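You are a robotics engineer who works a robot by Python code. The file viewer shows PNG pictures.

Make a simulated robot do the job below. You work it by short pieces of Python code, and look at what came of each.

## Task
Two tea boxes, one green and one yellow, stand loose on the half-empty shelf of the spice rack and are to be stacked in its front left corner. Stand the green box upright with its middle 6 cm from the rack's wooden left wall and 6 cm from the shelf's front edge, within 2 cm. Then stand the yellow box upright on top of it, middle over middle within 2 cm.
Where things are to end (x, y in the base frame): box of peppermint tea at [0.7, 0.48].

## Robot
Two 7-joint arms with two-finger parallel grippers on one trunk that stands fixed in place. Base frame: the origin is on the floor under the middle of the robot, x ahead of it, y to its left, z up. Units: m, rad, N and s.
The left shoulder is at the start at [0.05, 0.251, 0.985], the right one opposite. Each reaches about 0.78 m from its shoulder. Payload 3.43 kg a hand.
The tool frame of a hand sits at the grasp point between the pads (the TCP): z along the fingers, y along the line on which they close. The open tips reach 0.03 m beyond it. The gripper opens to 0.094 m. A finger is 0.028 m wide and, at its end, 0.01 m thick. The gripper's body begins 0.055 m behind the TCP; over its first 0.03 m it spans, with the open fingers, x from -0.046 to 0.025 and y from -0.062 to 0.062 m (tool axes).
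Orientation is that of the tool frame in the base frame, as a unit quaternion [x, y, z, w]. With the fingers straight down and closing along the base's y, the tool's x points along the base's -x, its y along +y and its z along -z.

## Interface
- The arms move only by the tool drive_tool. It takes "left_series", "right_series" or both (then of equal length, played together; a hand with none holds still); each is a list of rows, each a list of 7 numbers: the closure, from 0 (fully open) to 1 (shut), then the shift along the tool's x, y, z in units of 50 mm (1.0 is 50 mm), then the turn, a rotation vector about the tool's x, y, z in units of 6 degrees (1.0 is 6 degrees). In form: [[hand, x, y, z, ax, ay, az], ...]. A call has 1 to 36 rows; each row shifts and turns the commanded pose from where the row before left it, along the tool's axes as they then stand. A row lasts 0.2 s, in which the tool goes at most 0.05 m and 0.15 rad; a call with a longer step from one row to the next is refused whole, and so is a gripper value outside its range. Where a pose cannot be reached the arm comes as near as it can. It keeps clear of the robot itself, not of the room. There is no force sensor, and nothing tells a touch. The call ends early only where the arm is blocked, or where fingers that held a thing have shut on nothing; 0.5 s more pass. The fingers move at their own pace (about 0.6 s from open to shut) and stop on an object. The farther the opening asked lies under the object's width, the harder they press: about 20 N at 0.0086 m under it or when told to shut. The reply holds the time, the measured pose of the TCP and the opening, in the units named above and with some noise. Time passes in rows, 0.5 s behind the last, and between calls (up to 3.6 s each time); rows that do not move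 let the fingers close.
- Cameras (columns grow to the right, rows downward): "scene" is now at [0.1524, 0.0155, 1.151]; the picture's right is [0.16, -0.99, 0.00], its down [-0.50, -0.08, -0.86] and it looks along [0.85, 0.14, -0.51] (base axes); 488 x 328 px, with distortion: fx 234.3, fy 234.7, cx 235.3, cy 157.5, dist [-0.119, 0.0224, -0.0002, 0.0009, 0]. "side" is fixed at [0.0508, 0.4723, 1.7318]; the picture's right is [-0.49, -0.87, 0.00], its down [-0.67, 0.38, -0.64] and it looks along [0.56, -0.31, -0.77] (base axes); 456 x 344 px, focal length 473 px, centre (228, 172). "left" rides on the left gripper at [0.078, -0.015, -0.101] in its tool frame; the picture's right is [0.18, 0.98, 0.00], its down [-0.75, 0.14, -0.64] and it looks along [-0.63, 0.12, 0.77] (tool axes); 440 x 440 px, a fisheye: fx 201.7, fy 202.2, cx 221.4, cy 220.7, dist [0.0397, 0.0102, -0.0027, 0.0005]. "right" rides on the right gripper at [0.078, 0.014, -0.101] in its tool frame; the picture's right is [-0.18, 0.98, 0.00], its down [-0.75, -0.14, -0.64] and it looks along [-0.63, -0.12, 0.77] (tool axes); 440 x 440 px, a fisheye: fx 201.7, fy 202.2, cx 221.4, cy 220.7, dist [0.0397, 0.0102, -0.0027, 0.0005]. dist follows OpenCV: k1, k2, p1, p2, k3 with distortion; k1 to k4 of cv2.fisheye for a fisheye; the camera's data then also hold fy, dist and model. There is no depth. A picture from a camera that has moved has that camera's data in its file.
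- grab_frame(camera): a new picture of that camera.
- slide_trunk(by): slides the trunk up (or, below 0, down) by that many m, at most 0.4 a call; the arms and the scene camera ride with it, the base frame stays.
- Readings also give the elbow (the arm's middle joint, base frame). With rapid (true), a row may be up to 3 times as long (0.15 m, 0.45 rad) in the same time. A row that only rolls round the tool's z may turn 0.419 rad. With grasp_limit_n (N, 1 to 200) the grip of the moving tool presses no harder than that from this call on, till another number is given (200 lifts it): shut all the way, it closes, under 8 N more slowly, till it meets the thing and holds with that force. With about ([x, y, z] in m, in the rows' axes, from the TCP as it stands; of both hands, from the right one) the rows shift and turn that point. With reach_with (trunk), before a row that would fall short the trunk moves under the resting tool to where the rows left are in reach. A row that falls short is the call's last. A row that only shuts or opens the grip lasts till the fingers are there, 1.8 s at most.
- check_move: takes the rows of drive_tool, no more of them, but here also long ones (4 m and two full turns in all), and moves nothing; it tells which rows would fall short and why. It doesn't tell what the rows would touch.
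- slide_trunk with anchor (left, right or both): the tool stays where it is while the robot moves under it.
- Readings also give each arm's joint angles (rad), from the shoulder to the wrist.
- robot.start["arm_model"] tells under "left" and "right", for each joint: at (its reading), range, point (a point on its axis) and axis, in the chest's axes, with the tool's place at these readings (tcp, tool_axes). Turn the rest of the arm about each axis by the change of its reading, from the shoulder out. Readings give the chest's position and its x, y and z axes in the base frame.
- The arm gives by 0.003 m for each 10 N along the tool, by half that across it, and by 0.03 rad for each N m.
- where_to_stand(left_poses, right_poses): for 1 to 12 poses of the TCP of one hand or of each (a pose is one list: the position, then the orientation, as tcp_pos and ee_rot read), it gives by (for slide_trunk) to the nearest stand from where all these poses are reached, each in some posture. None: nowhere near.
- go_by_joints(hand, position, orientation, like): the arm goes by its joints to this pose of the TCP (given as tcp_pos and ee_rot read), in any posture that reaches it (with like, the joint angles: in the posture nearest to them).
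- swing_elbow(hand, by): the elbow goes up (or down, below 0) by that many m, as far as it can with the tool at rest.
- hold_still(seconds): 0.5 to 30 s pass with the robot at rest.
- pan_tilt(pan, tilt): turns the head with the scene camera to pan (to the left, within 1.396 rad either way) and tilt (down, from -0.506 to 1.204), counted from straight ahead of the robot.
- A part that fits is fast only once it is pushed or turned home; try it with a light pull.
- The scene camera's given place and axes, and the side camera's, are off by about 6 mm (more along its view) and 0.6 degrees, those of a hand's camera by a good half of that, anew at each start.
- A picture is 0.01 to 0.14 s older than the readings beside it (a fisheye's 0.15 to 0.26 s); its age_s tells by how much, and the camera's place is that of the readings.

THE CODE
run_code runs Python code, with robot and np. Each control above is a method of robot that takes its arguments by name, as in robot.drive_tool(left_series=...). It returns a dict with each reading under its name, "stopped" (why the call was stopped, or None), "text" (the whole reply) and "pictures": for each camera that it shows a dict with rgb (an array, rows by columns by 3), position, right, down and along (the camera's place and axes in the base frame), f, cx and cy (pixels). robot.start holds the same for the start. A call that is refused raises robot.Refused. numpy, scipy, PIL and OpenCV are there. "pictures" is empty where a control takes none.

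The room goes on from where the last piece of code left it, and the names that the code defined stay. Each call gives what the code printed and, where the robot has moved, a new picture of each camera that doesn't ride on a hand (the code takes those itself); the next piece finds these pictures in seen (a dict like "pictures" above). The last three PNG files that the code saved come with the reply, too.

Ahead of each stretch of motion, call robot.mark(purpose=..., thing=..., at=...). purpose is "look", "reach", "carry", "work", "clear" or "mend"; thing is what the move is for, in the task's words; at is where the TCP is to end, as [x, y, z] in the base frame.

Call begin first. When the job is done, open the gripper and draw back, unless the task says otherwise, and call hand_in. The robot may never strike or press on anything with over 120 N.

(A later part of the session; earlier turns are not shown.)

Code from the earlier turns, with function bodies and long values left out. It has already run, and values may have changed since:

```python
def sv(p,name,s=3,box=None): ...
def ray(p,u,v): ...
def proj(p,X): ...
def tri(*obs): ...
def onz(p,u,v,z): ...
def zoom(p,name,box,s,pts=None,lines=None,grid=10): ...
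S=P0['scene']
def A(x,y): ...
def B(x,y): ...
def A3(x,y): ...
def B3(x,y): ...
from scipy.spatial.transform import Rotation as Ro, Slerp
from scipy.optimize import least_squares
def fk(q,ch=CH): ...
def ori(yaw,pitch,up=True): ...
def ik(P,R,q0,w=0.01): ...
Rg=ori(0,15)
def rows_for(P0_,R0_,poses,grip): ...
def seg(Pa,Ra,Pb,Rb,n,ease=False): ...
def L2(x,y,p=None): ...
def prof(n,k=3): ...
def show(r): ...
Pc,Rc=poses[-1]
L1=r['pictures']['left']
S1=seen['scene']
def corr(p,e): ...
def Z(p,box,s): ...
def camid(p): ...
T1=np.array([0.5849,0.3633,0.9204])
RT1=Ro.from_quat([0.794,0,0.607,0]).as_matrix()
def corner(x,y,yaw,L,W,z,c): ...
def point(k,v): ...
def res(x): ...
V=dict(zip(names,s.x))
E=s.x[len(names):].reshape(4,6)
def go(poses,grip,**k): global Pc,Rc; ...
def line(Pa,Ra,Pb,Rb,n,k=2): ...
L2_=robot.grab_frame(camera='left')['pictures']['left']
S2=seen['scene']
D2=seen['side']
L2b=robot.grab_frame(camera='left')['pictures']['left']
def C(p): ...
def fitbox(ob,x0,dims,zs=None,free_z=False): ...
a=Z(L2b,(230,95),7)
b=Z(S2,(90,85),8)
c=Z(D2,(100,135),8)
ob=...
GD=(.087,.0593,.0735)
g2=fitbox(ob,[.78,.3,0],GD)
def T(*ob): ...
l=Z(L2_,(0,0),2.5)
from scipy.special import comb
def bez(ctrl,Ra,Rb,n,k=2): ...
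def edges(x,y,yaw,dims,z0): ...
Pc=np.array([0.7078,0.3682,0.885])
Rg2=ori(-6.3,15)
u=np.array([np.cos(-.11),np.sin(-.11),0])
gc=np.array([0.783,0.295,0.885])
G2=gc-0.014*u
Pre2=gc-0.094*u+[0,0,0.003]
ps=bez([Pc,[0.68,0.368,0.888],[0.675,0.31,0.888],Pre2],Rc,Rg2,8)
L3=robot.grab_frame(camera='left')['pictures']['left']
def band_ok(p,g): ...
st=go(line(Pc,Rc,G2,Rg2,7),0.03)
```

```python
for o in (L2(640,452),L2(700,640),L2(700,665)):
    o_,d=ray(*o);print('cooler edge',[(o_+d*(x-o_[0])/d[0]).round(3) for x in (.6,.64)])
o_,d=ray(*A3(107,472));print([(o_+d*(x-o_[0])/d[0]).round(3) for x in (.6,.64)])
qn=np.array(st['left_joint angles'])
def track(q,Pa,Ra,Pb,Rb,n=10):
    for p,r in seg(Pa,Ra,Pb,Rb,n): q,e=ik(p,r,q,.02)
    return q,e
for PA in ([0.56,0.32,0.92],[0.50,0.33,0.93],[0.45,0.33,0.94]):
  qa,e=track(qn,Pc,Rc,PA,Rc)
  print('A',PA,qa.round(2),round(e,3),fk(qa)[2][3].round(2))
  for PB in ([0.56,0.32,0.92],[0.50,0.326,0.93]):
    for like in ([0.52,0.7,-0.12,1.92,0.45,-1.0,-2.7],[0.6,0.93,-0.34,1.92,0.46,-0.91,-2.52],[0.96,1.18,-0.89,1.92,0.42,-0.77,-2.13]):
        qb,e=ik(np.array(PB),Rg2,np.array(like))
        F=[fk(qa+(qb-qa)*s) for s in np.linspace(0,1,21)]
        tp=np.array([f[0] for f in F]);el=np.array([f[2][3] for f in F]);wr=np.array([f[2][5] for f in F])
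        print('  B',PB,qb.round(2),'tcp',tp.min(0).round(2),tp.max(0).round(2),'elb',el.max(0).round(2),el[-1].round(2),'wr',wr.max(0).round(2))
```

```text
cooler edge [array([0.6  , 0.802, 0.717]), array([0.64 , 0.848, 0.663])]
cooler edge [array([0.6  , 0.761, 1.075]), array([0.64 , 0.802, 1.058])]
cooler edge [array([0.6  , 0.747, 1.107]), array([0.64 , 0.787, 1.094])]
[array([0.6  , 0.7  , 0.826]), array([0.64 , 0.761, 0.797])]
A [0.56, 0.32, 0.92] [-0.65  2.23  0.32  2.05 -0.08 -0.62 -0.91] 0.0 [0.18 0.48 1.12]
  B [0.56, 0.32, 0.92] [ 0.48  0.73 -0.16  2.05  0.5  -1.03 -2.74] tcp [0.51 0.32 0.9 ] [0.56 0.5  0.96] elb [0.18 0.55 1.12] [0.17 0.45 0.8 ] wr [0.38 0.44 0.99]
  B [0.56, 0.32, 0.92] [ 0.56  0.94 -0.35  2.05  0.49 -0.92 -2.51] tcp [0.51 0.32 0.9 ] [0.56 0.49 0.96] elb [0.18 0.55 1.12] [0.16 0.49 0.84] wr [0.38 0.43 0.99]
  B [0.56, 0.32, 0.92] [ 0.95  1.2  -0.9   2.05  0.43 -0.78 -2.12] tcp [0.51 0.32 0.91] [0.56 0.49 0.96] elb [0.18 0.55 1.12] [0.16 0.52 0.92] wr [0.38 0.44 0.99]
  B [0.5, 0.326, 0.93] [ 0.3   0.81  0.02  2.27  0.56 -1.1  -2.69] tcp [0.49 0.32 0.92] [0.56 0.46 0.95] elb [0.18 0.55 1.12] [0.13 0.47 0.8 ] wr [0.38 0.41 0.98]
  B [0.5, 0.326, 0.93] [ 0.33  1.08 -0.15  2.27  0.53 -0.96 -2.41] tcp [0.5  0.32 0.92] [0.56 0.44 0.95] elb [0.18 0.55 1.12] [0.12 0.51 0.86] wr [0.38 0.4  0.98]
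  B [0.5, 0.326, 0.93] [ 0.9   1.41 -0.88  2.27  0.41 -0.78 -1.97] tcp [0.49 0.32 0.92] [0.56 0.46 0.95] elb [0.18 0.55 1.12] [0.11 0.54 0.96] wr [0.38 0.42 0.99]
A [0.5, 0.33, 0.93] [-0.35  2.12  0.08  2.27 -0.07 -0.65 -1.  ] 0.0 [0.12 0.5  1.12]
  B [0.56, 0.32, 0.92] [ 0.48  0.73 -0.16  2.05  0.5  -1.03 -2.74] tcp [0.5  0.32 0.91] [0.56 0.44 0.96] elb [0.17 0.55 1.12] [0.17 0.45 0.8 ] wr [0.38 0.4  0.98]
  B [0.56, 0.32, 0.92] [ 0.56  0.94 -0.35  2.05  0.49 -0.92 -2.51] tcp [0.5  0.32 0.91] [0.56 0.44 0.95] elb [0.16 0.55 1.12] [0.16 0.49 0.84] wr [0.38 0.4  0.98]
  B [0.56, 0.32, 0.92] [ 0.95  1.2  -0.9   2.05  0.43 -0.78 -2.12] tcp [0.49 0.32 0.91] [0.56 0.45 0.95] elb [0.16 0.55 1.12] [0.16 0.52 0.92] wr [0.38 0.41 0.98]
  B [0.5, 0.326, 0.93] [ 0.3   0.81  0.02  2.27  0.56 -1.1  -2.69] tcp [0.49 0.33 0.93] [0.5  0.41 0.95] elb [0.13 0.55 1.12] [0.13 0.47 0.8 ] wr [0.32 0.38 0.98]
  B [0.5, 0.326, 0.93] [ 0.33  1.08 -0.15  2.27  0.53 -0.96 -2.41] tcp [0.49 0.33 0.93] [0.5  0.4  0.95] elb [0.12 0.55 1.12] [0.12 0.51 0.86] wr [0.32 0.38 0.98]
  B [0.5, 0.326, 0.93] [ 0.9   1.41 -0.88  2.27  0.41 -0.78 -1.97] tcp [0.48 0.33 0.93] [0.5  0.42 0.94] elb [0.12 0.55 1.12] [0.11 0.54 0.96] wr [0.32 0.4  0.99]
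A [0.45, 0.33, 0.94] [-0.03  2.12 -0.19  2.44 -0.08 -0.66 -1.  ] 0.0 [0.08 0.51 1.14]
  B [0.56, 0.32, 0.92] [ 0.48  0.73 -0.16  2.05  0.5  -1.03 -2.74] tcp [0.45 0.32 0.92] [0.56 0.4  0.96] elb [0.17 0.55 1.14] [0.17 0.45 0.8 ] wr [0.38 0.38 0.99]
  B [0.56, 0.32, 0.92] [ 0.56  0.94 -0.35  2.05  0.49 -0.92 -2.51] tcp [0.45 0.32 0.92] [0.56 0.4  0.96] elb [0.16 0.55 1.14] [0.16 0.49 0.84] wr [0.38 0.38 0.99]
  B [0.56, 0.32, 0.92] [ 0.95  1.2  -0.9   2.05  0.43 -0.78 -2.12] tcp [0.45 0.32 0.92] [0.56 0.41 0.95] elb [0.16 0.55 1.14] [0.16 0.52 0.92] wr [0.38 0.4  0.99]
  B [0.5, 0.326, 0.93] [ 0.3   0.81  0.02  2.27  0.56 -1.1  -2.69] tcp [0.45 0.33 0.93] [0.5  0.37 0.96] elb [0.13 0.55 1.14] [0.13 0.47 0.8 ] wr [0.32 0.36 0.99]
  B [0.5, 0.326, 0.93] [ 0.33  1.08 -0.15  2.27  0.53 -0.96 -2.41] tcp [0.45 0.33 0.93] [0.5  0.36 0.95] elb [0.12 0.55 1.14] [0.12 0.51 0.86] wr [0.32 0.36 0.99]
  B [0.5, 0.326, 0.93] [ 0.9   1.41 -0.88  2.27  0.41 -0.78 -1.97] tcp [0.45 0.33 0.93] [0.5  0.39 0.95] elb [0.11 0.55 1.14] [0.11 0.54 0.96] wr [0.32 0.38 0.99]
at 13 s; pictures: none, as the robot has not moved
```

```python
PA=np.array([0.50,0.33,0.93]);PB=np.array([0.55,0.321,0.92])
qb,e=ik(PB,Rg2,np.array([0.95,1.2,-0.9,2.05,0.43,-0.78,-2.12]))
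way=[(PB,Rg2),(G2,Rg2),([.69,.47,.89],ori(0,15)),([.57,.46,.9],ori(0,15)),([.58,.16,.89],ori(10.7,5)),([.68,.177,.89],ori(10.7,5)),([.68,.46,.97],ori(0,5)),([.55,.45,.97],ori(0,5))]
q=qb
for (pa,ra),(pb,rb) in zip(way,way[1:]):
    q,e=track(q,np.array(pa),ra,np.array(pb),rb);print(pb,q.round(2),round(e,4),fk(q)[2][3].round(2));assert e<.002
robot.mark(purpose='mend',thing='green tea box',at=PB.tolist())
st=go(line(Pc,Rc,PA,Rg2,7),0.03)
st=robot.go_by_joints(hand='left',position=PB.tolist(),orientation=Ro.from_matrix(Rg2).as_quat().tolist(),like=qb.tolist());show(st)
Pc,Rc=PB,Rg2
L5=robot.grab_frame(camera='left')['pictures']['left']
YD=(V['yL'],V['yW'],V['yH'])
zoom(C(L5),'a.png',(100,60,400,300),4,lines=edges(*g2,GD,V['zs'])+edges(V['yx'],V['yy'],V['yyaw'],YD,V['zs']))
```

```text
[0.76908461 0.2965369  0.885     ] [ 1.29  0.54 -1.13  0.92  0.66 -0.4  -2.58] 0.0004 [0.31 0.39 0.92]
[0.69, 0.47, 0.89] [ 1.22  1.   -1.16  1.19  0.91 -0.33 -2.68] 0.0002 [0.22 0.49 0.93]
[0.57, 0.46, 0.9] [ 0.92  1.41 -0.96  1.79  0.53 -0.43 -2.15] 0.0002 [0.11 0.54 0.95]
[0.58, 0.16, 0.89] [ 0.94  0.5  -1.09  1.9  -0.35 -1.41 -1.88] 0.0001 [0.27 0.38 0.83]
[0.68, 0.177, 0.89] [ 1.06  0.4  -1.07  1.46 -0.3  -1.11 -1.85] 0.0 [0.3  0.35 0.86]
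[0.68, 0.46, 0.97] [ 1.34  1.07 -1.22  1.32  0.59 -0.3  -2.31] 0.0007 [0.21 0.5  0.96]
[0.55, 0.45, 0.97] [ 1.08  1.5  -1.05  1.92  0.28 -0.43 -1.86] 0.0002 [0.09 0.55 0.98]
{'stopped': None, 't': 14.7, 'left_tcp_pos': [0.5004, 0.3314, 0.9309], 'left_ee_rot': [0.793, -0.043, 0.607, 0.034], 'left_width': 0.0906, 'left_joint angles': [-0.354, 2.072, 0.113, 2.262, -0.026, -0.641, -1.079], 'left_elbow': [0.1156, 0.5109, 1.1143], "left joints allow a turn about the tool's z of": [2.618, -4.712], 'chest position': [0.0007, 0.0, 0.9848]}
{'stopped': None, 't': 17.7, 'left_tcp_pos': [0.5502, 0.3217, 0.9203], 'left_ee_rot': [0.791, -0.042, 0.61, 0.034], 'left_width': 0.0906, 'left_joint angles': [0.923, 1.225, -0.881, 2.084, 0.412, -0.78, -2.093], 'left_elbow': [0.1485, 0.524, 0.9252], 'chest position': [-0.0, 0.0001, 0.9851]}
at 18 s; pictures: scene, side, a.png
```

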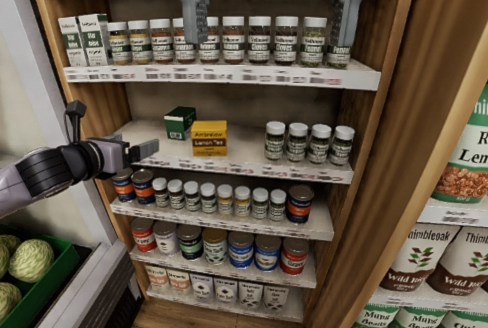

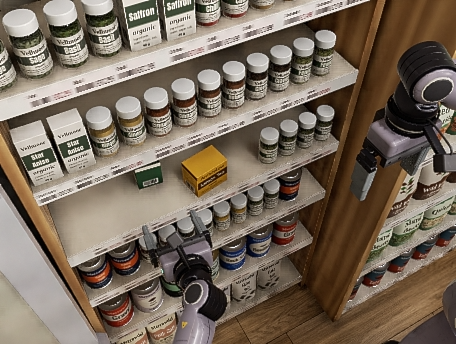

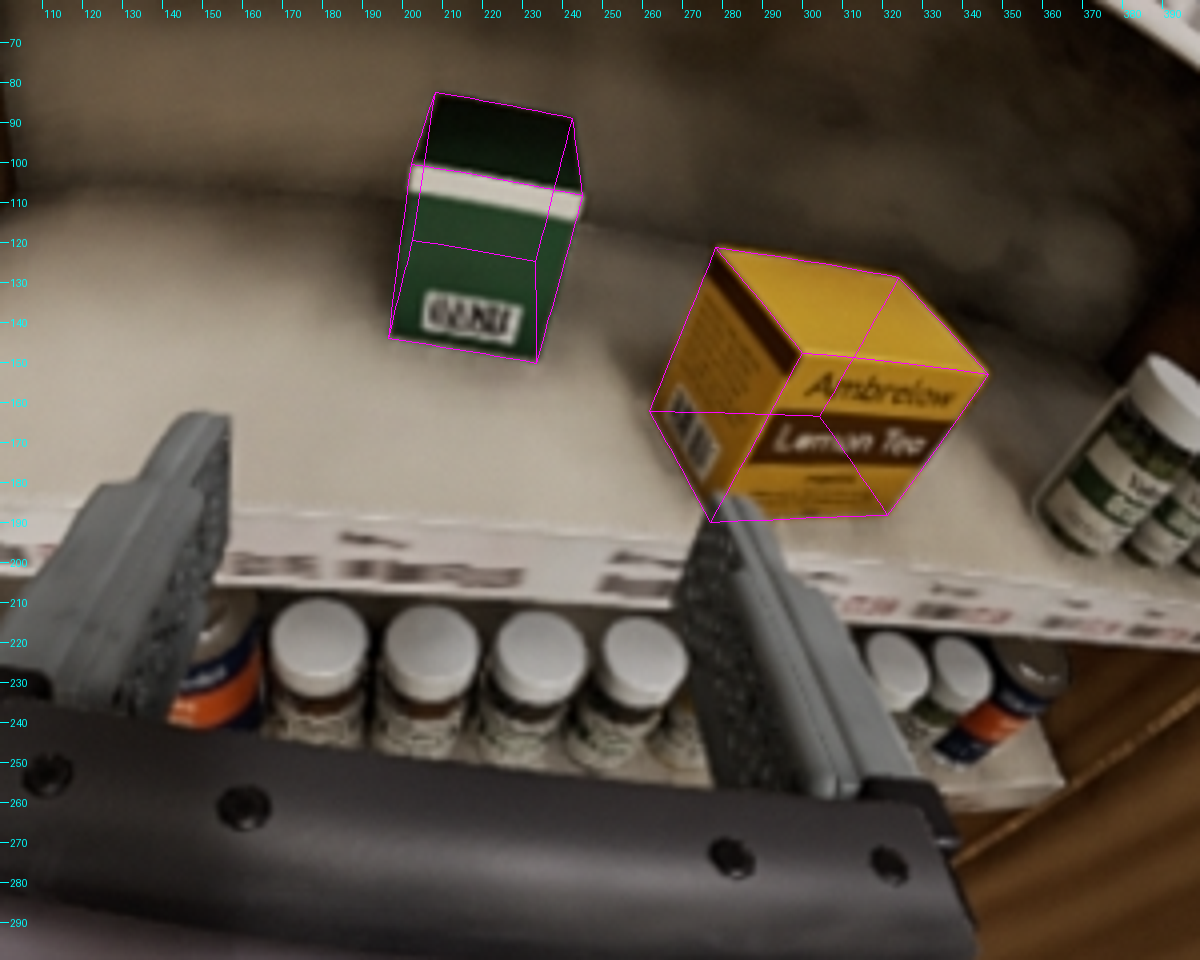

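```python
robot.mark(purpose='reach',thing='green tea box',at=G2.round(4).tolist())
p1=bez([Pc,[0.63,0.312,0.892],Pre2],Rc,Rg2,6);p2=line(Pre2,Rg2,G2,Rg2,7)
t=robot.check_move(left_series=rows_for(Pc,Rc,p1+p2,.03))['text'];print(t);assert 'every row' in t
st=go(p1,0.03)
Lx=robot.grab_frame(camera='left')['pictures']['left']
if band_ok(Lx,g2):
    st=go(p2,0.03)
    Lx=robot.grab_frame(camera='left')['pictures']['left']
    if band_ok(Lx,g2):
        st=go([(Pc,Rc)],1,grasp_limit_n=12)
L4=robot.grab_frame(camera='left')['pictures']['left'];st4=st
zoom(C(L4),'a.png',(0,0,440,440),2,lines=edges(*g2,GD,V['zs']),grid=20)
```

```text
every row is in reach
{'stopped': None, 't': 19.3, 'left_tcp_pos': [0.6897, 0.3044, 0.8891], 'left_ee_rot': [0.792, -0.046, 0.608, 0.033], 'left_width': 0.0906, 'left_joint angles': [1.117, 0.798, -1.018, 1.445, 0.454, -0.597, -2.347], 'left_elbow': [0.2505, 0.4525, 0.8971], "left joints allow a turn about the tool's z of": [2.269, -4.538], 'chest position': [-0.0, 0.0001, 0.985]}
[array([184, 178, 167]), array([187, 181, 170]), array([186, 179, 167]), array([188, 181, 170]), array([185, 178, 166]), array([185, 179, 168])]
{'stopped': None, 't': 21.1, 'left_tcp_pos': [0.7689, 0.2966, 0.886], 'left_ee_rot': [0.792, -0.045, 0.608, 0.032], 'left_width': 0.0906, 'left_joint angles': [1.3, 0.539, -1.155, 0.913, 0.675, -0.387, -2.58], 'left_elbow': [0.3052, 0.3879, 0.9204], "left joints allow a turn about the tool's z of": [2.618, -6.283], 'chest position': [-0.0, 0.0001, 0.985]}
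[array([81, 75, 69]), array([94, 89, 81]), array([89, 83, 76]), array([90, 84, 77]), array([90, 84, 76]), array([89, 84, 76])]
at 21 s; pictures: scene, side, a.png
```

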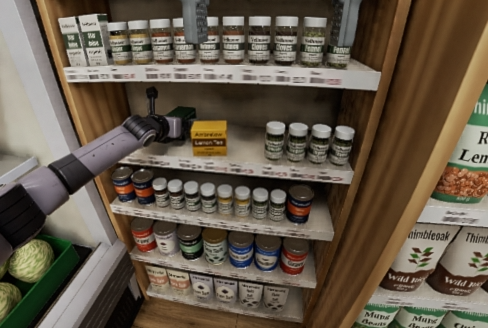

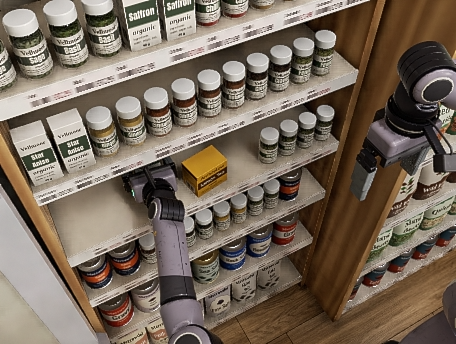

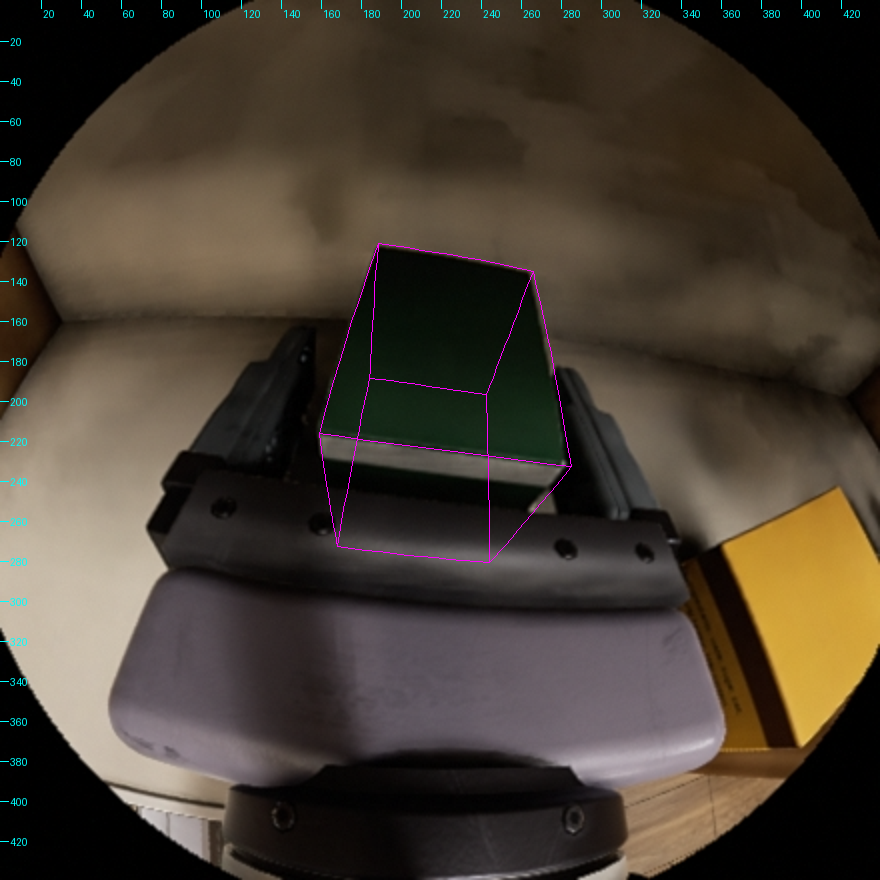

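```python
st=go([(Pc,Rc)],1,grasp_limit_n=12);st4=st
L4=robot.grab_frame(camera='left')['pictures']['left']
assert 0.052<st['left_width']<0.062
PL=np.array([0.688,0.470,0.885])
robot.mark(purpose='carry',thing='green tea box',at=PL.tolist())
up=np.array([0,0,.008])
ps=[(Pc+up*.7,Rc)]+bez([Pc+up,[0.735,0.33,0.893],[0.688,0.40,0.893],PL+up-[0,.002,0]],Rc,Rg,11,3)
st=go(ps,1)
L6=robot.grab_frame(camera='left')['pictures']['left']
wall=[([V['xf'],V['yw'],V['zs']],[V['xb'],V['yw'],V['zs']]),([V['xf'],V['yw'],V['zt']],[V['xf'],0.2,V['zt']]),([V['xf'],V['yw'],V['zt']],[V['xf'],V['yw'],1.03])]
sv(L4,'b.png',2)
zoom(C(L6),'a.png',(0,0,440,440),2,lines=edges(.702,.468,0,GD,V['zs']+.008)+wall,grid=20)
```

```text
{'stopped': None, 't': 23.1, 'left_tcp_pos': [0.77, 0.2964, 0.8867], 'left_ee_rot': [0.792, -0.045, 0.608, 0.032], 'left_width': 0.0632, 'left_joint angles': [1.3, 0.538, -1.155, 0.913, 0.672, -0.387, -2.576], 'left_elbow': [0.3065, 0.3867, 0.9216], "left joints allow a turn about the tool's z of": [2.618, -6.283], 'chest position': [-0.0, 0.0001, 0.9851]}
Traceback (most recent call last):
  File "code17", line 4, in <module>
    assert 0.052<st['left_width']<0.062
           ^^^^^^^^^^^^^^^^^^^^^^^^^^^^
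AssertionError
at 23 s; pictures: scene, side
```

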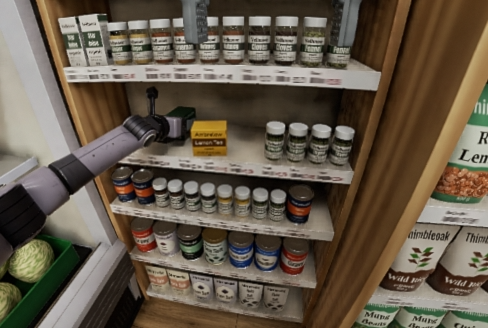

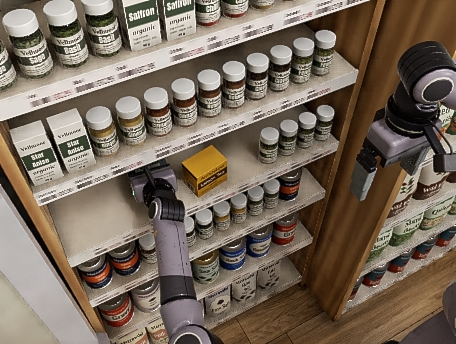

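```python
def avg(cam,n=6,gam=1):
    ps=[robot.grab_frame(camera=cam)['pictures'][cam] for i in range(n)]
    p=dict(ps[-1]);m=np.mean([q['rgb'] for q in ps],0);p['rgb']=255*(m/255)**gam;return p
def gm(p,g):
    q=dict(p);q['rgb']=255*(p['rgb']/255.)**g;return q
L4=avg('left',gam=.5)
zoom(L4,'a.png',(90,110,340,280),5)
zoom(gm(Lx,.5),'b.png',(90,110,340,280),5)
zoom(gm(L2b,.7),'c.png',(170,160,270,270),8)
```

```text
at 23 s; pictures: a.png, b.png, c.png
```

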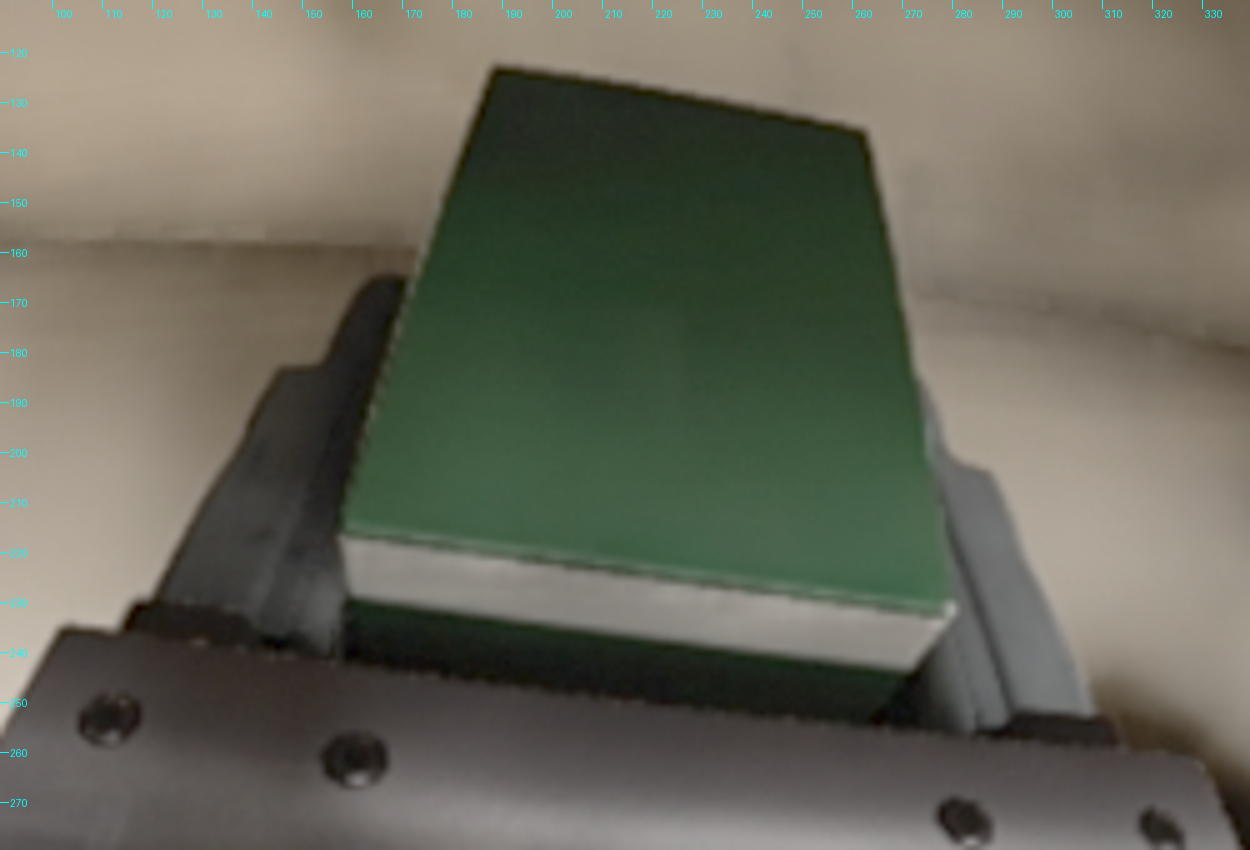

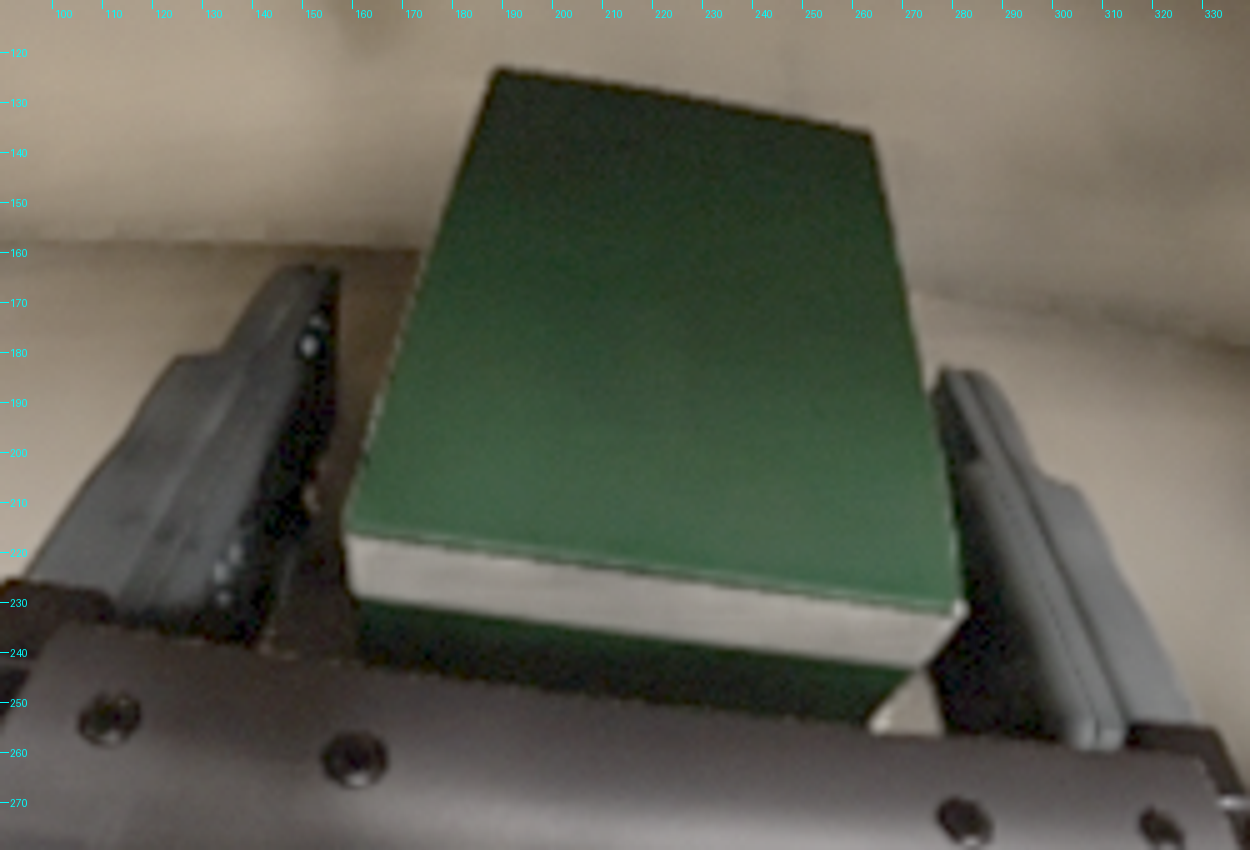

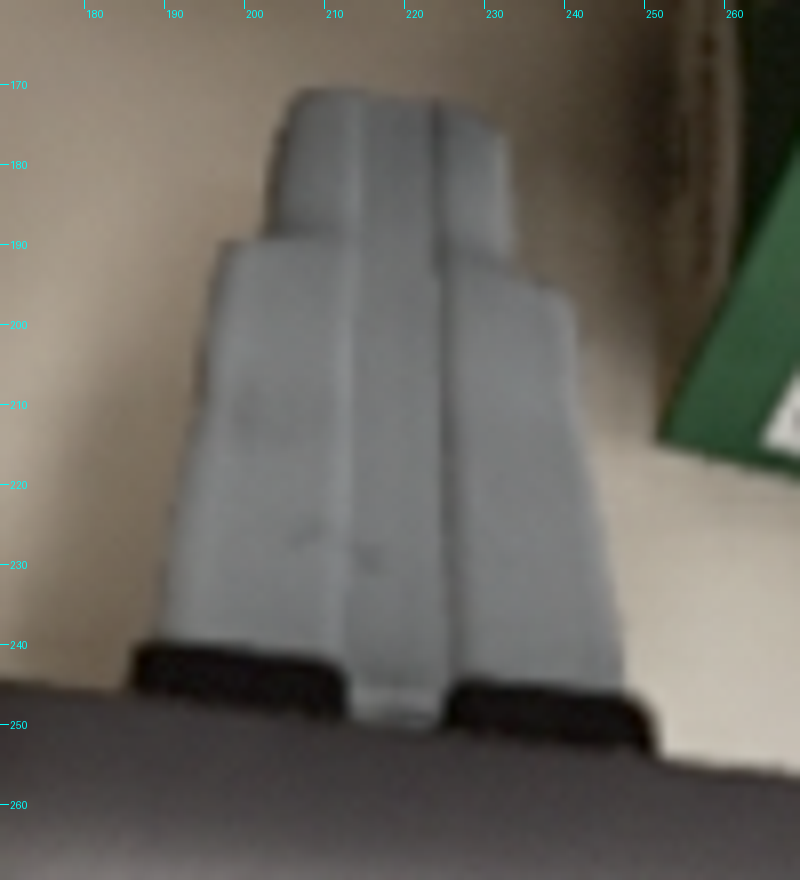

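```python
a=Z(L4,(90,110),5)
for z in (0.9135,0.915):
    P4=[onz(C(L4),*a(*w)[1:],z) for w in ((337,527),(958,607),(494,64),(868,129))]
    print(np.round(P4,4),np.linalg.norm(P4[0]-P4[1]),np.linalg.norm(P4[2]-P4[3]),np.linalg.norm(P4[0]-P4[2]),np.linalg.norm(P4[1]-P4[3]),np.mean(P4,0))
# tool-frame camera
c1=C(L1);TC=dict(c1);TC['position']=RT1.T@(c1['position']-T1)
for k in('right','down','along'): TC[k]=RT1.T@c1[k]
print(TC['position'])
ln=[([x,y,0.03],[x,y,-.05]) for x in(-.014,.014) for y in(-.047,.047)]
TC['rgb']=gm(L1,.7)['rgb']
zoom(TC,'a.png',(80,150,180,250),10,lines=ln)
zoom(TC,'b.png',(250,170,350,270),10,lines=ln)
zoom(gm(S,.7),'c.png',(170,0,375,55),7)
```

```text
[[0.7441 0.3293 0.9135]
 [0.7378 0.2709 0.9135]
 [0.8295 0.3188 0.9135]
 [0.8232 0.2619 0.9135]] 0.05866282407474626 0.05727096073845083 0.08605906617958281 0.08589782449865013 [0.78364552 0.29522075 0.9135    ]
[[0.743  0.329  0.915 ]
 [0.7369 0.2719 0.915 ]
 [0.8267 0.3188 0.915 ]
 [0.8206 0.263  0.915 ]] 0.05748088989876069 0.05611706972048601 0.0843251545741434 0.08416716157849474 [0.78177151 0.29564592 0.915     ]
[ 0.07805503 -0.01104117 -0.10281265]
at 23 s; pictures: a.png, b.png, c.png
```

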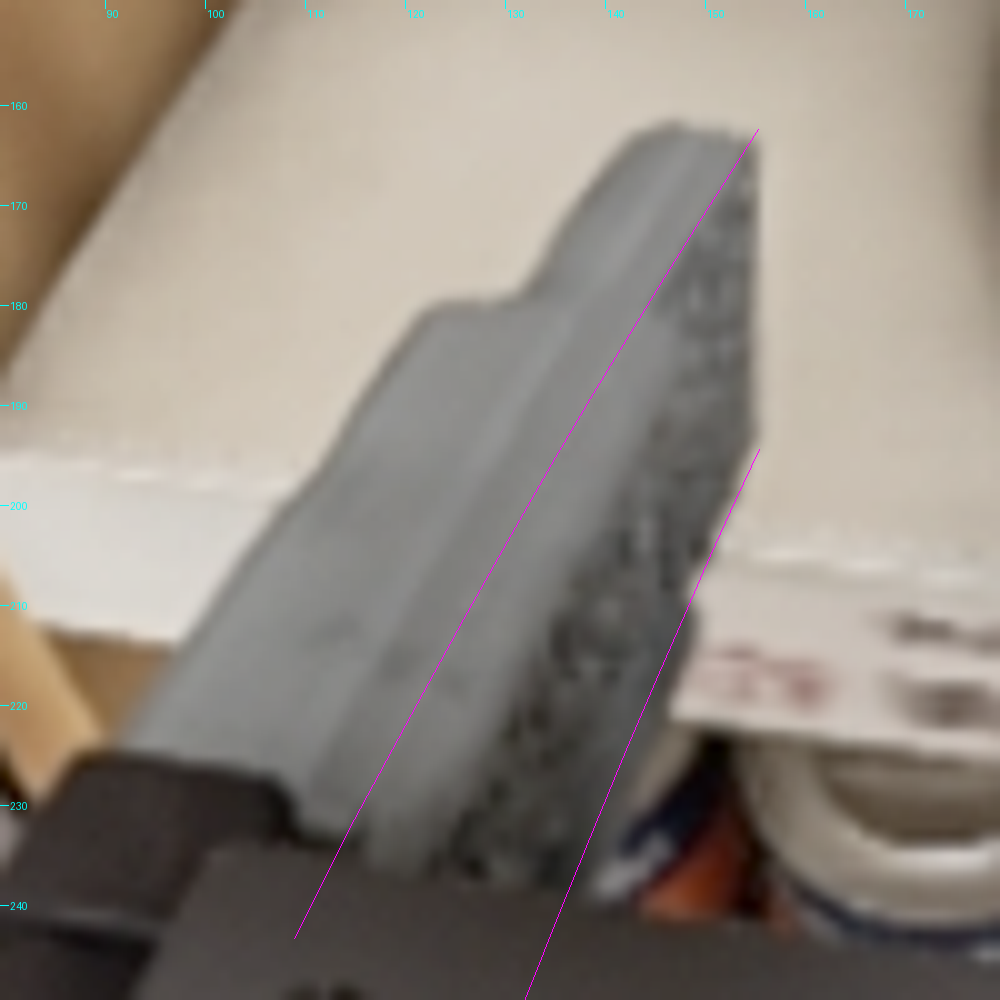

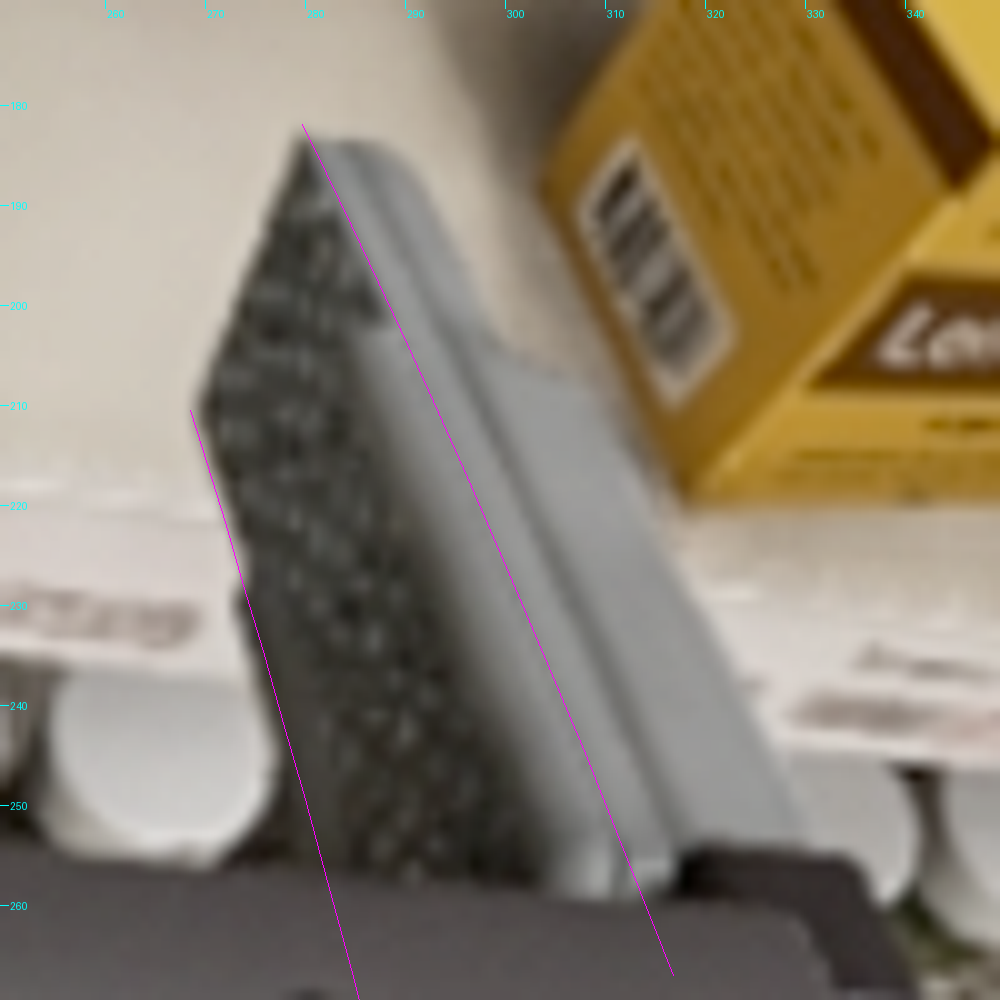

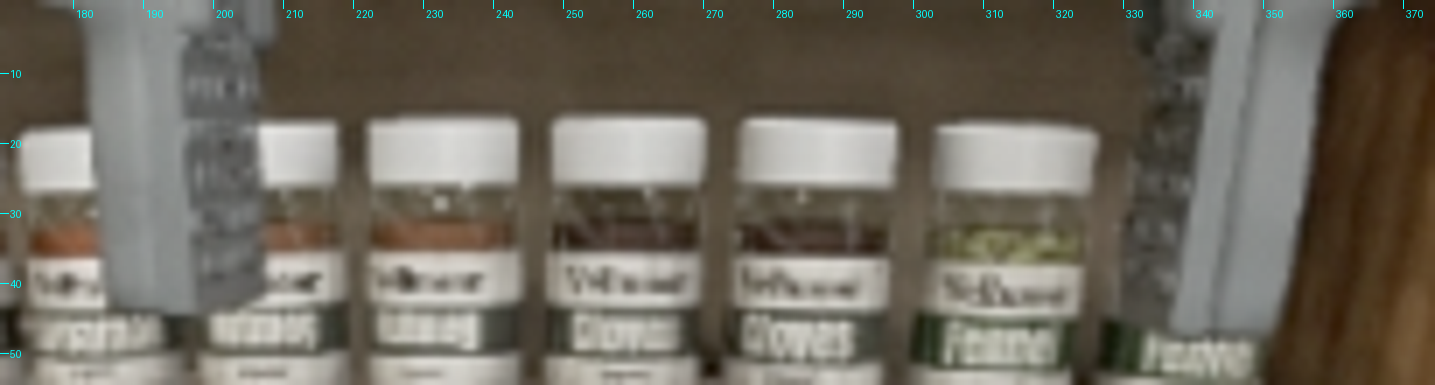

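```python
zz=np.linspace(.03,-.02,101)
for y,uv in ((.047,(250+39.5-.5,170+32.5-.5)),(-.047,(80+64.5-.5,150+31-.5))):
    q=proj(TC,np.c_[zz*0+.014,zz*0+y,zz]);print('pad step at z',zz[np.argmin(np.linalg.norm(q-uv,axis=1))])
PL=np.array([0.688,0.470,0.885])
robot.mark(purpose='carry',thing='green tea box',at=PL.tolist())
up=np.array([0,0,.008])
ps=[(Pc+up*.7,Rc)]+bez([Pc+up,[0.735,0.33,0.893],[0.688,0.40,0.893],PL+up-[0,.002,0]],Rc,Rg,11,3)
st=go(ps,1)
L6=avg('left',3,.8)
wall=[([V['xf'],V['yw'],V['zs']],[V['xb'],V['yw'],V['zs']]),([V['xf'],V['yw'],V['zt']],[V['xf'],0.2,V['zt']]),([V['xf'],V['yw'],V['zt']],[V['xf'],V['yw'],1.03])]
zoom(C(L6),'a.png',(0,0,440,440),2,lines=edges(.702,.468,0,GD,V['zs']+.008)+wall,grid=20)
```

```text
pad step at z 0.0034999999999999996
pad step at z 0.002999999999999999
{'stopped': None, 't': 25.8, 'left_tcp_pos': [0.6878, 0.4691, 0.8919], 'left_ee_rot': [0.793, 0.0, 0.609, 0.001], 'left_width': 0.0633, 'left_joint angles': [1.25, 1.016, -1.199, 1.204, 0.901, -0.326, -2.642], 'left_elbow': [0.2158, 0.4936, 0.9365], "left joints allow a turn about the tool's z of": [2.618, -6.283], 'chest position': [0.0001, 0.0002, 0.985]}
at 26 s; pictures: scene, side, a.png
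```

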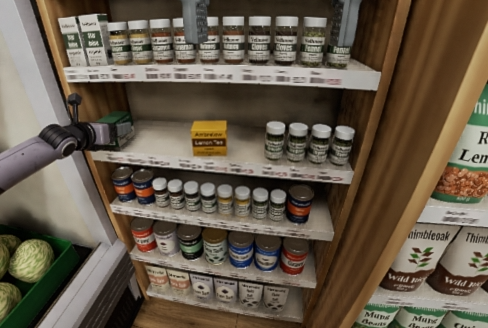

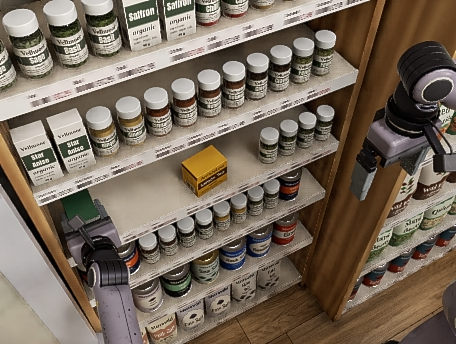

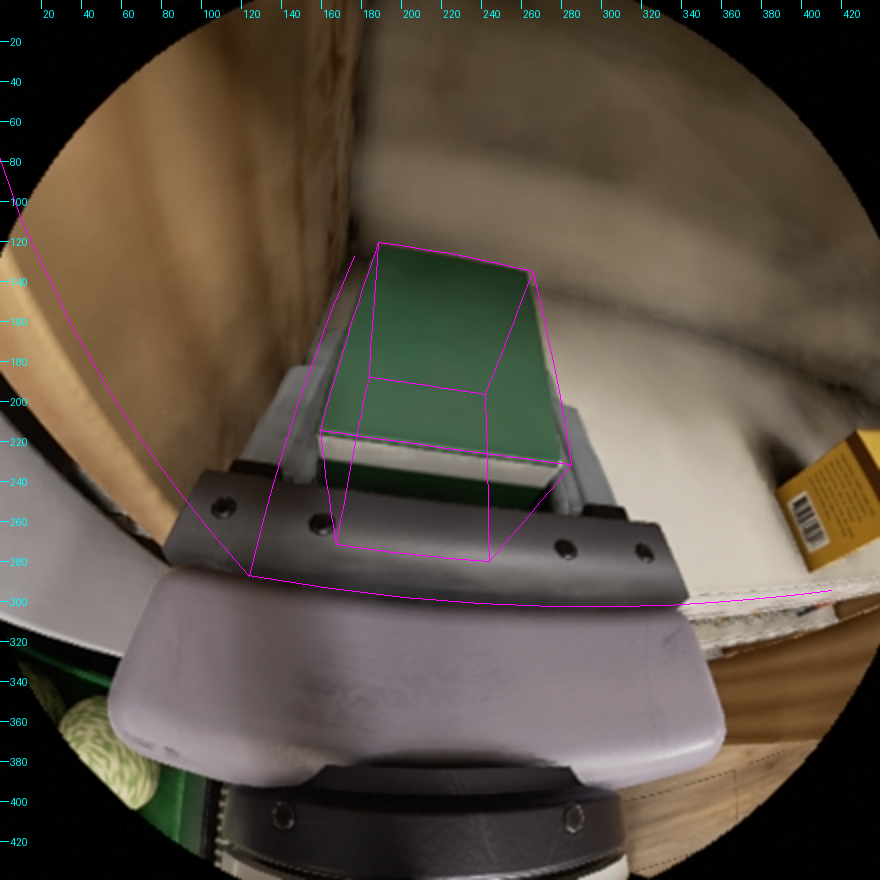

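```python
for w in ((12,250),(100,400),(165,478)):
    o,d=ray(C(L6),w[0]/2-.5,w[1]/2-.5);print('wall front edge',(o+d*(V['yw']-o[1])/d[1]).round(4))
st=go(line(Pc,Rc,PL,Rg,3,1),1)
robot.mark(purpose='clear',thing='green tea box',at=[0.612,0.469,0.895])
st=go([(Pc,Rc)],0.21)
assert st['left_width']>0.07
yaw=np.degrees(V['yyaw']);uy=np.array([np.cos(V['yyaw']),np.sin(V['yyaw']),0]);Ry=ori(yaw,8)
yf=np.array([V['yx'],V['yy'],0.885])-uy*V['yL']/2
PreY=yf-0.042*uy;GY=yf-0.009*uy
back=[(np.array([x,y,z]),Rg) for x,y,z in ((.680,.470,.886),(.664,.470,.888),(.642,.4695,.891),(.618,.469,.894))]
cur=bez([back[-1][0],[0.565,0.468,0.90],[0.61,0.32,0.895],[0.555,0.152,0.885],PreY],Rg,Ry,15,2)[1:]
ps=back+cur
print(np.array([p for p,_ in ps]).round(3))
robot.mark(purpose='reach',thing='yellow tea box',at=GY.round(4).tolist())
st=go(ps,[.21]*6+[0]*(len(ps)-6));st7=st
L7=avg('left',4,.8)
zoom(C(L7),'a.png',(0,60,440,300),3,lines=edges(.702,.471,0,GD,V['zs'])+edges(V['yx'],V['yy'],V['yyaw'],YD,V['zs']),grid=20)
zoom(L7,'b.png',(130,95,310,245),7)
```

```text
wall front edge [0.6396 0.5304 0.9766]
wall front edge [0.64   0.5304 0.9482]
wall front edge [0.6419 0.5304 0.9195]
{'stopped': None, 't': 26.8, 'left_tcp_pos': [0.6861, 0.4689, 0.8847], 'left_ee_rot': [0.792, -0.002, 0.61, 0.001], 'left_width': 0.0633, 'left_joint angles': [1.232, 1.012, -1.196, 1.199, 0.881, -0.311, -2.63], 'left_elbow': [0.2166, 0.4953, 0.9328], "left joints allow a turn about the tool's z of": [2.793, -6.283], 'chest position': [-0.0001, -0.0, 0.9851]}
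{'stopped': None, 't': 27.6, 'left_tcp_pos': [0.6881, 0.4694, 0.8847], 'left_ee_rot': [0.793, -0.001, 0.61, 0.0], 'left_width': 0.074, 'left_joint angles': [1.23, 1.012, -1.196, 1.197, 0.88, -0.311, -2.628], 'left_elbow': [0.2168, 0.4932, 0.9325], "left joints allow a turn about the tool's z of": [2.793, -6.283], 'chest position': [-0.0, 0.0001, 0.985]}
[[0.68  0.47  0.886]
 [0.664 0.47  0.888]
 [0.642 0.47  0.891]
 [0.618 0.469 0.894]
 [0.599 0.454 0.896]
 [0.592 0.429 0.896]
 [0.589 0.404 0.896]
 [0.588 0.378 0.895]
 [0.587 0.352 0.895]
 [0.586 0.326 0.894]
 [0.586 0.3   0.892]
 [0.586 0.275 0.891]
 [0.586 0.249 0.89 ]
 [0.587 0.223 0.889]
 [0.59  0.197 0.887]
 [0.599 0.173 0.886]
 [0.614 0.165 0.885]
 [0.622 0.166 0.885]]
{'stopped': None, 't': 31.5, 'left_tcp_pos': [0.6233, 0.1663, 0.8855], 'left_ee_rot': [0.751, 0.07, 0.653, -0.062], 'left_width': 0.0941, 'left_joint angles': [0.99, 0.457, -1.056, 1.723, -0.264, -1.3, -1.904], 'left_elbow': [0.2844, 0.3674, 0.8411], "left joints allow a turn about the tool's z of": [2.269, -2.793], 'chest position': [0.0007, -0.0017, 0.9868]}
at 32 s; pictures: scene, side, a.png, b.png
```

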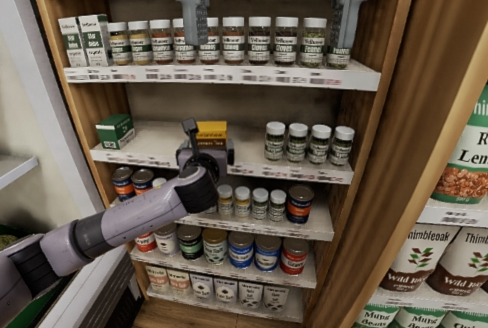

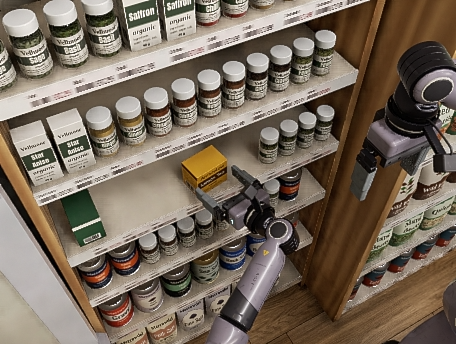

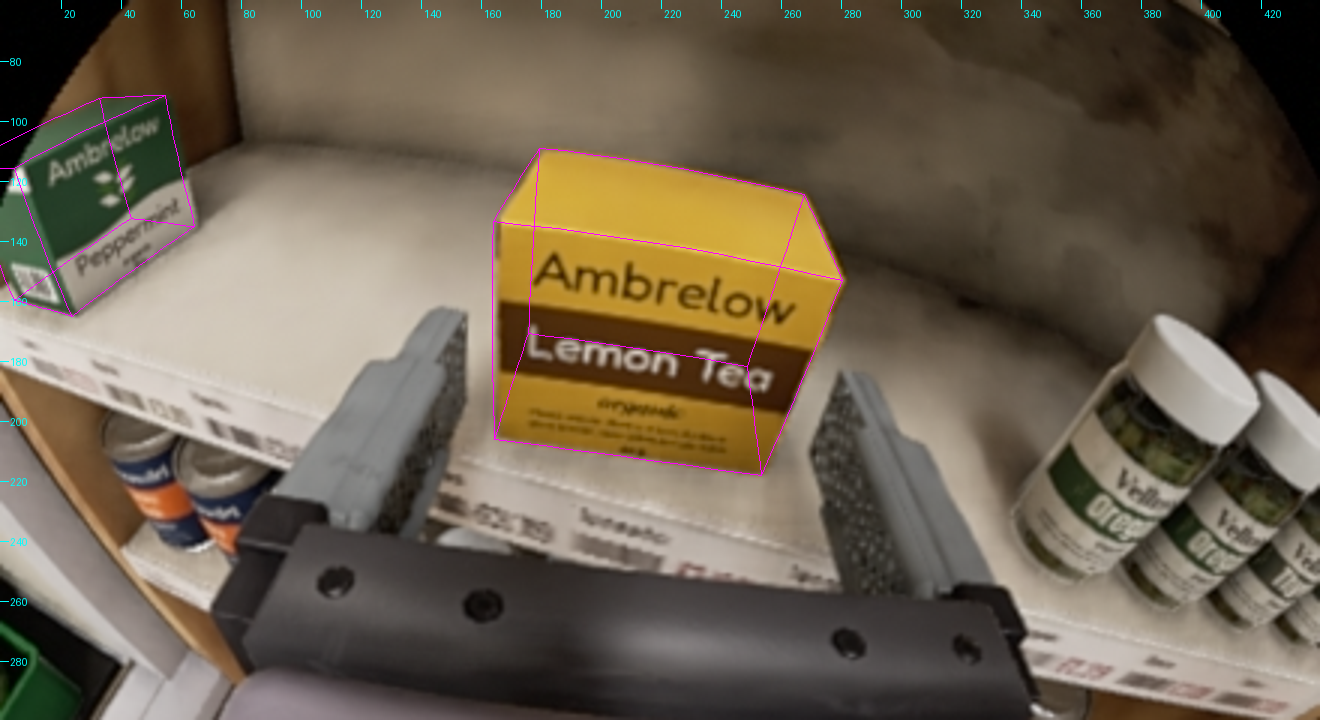

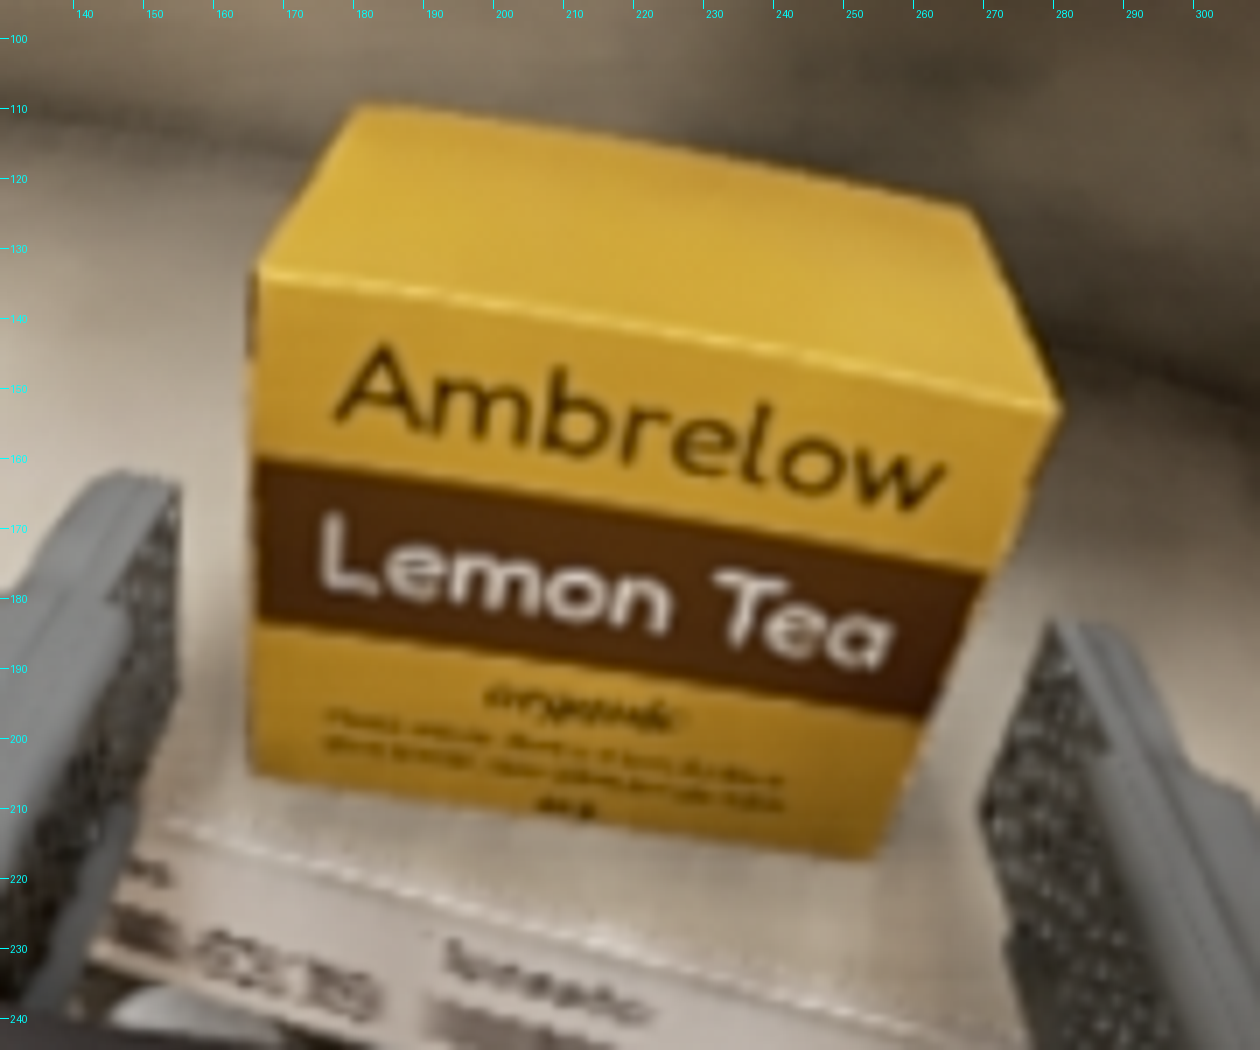

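```python
a=Z(L7,(130,95),7)
ob=[('tFL',a(250,268)),('tFR',a(1064,410)),('tBL',a(356,100)),('tBR',a(970,208)),('bFL',a(249,775)),('bFR',a(878,862))]
for W in (.086,.087,.088): y7=fitbox(ob,[.69,.18,.18],(.058,W,.0735),free_z=True)
y7=fitbox(ob,[.69,.18,.18],(.058,.0865,.0735),free_z=True)
c7=C(L7);M7=np.stack([c7[k] for k in('right','down','along')],1);MT=np.stack([TC[k] for k in('right','down','along')],1)
def totool(X): return MT@M7.T@(X-c7['position'])+TC['position']
for k in('FL','FR','BL','BR'): print(k,totool(corner(*y7[:3],.058,.0865,.881,k)).round(4))
S7=seen['scene'];D7=seen['side']
zoom(C(S7),'a.png',(75,95,165,175),10,lines=edges(.702,.471,0,GD,V['zs']))
zoom(C(D7),'b.png',(35,175,135,275),9,lines=edges(.702,.471,0,GD,V['zs']))
zoom(C(D7),'c.png',(170,135,280,245),9)
```

```text
[0.6915 0.1781 0.1875 0.8415] yaw deg 10.7 [ 0.2 -0.1 -0.1 -0.5 -0.  -0.2  0.3  0.   0.5  0.6 -0.9  0.3]
[0.6926 0.1783 0.1881 0.8409] yaw deg 10.8 [ 0.   0.   0.1 -0.4 -0.3  0.   0.5  0.3  0.3  0.2 -0.6 -0.1]
[0.6937 0.1784 0.1887 0.8403] yaw deg 10.8 [-0.2  0.1  0.2 -0.3 -0.6  0.2  0.7  0.6  0.2 -0.2 -0.3 -0.4]
[0.692  0.1782 0.1878 0.8412] yaw deg 10.8 [ 0.1 -0.   0.  -0.5 -0.2 -0.1  0.4  0.2  0.4  0.4 -0.8  0.1]
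FL [ 0.0009 -0.0426  0.0436]
FR [0.001  0.0439 0.0437]
BL [ 0.009  -0.0427  0.101 ]
BR [0.0091 0.0438 0.1011]
at 32 s; pictures: a.png, b.png, c.png
```

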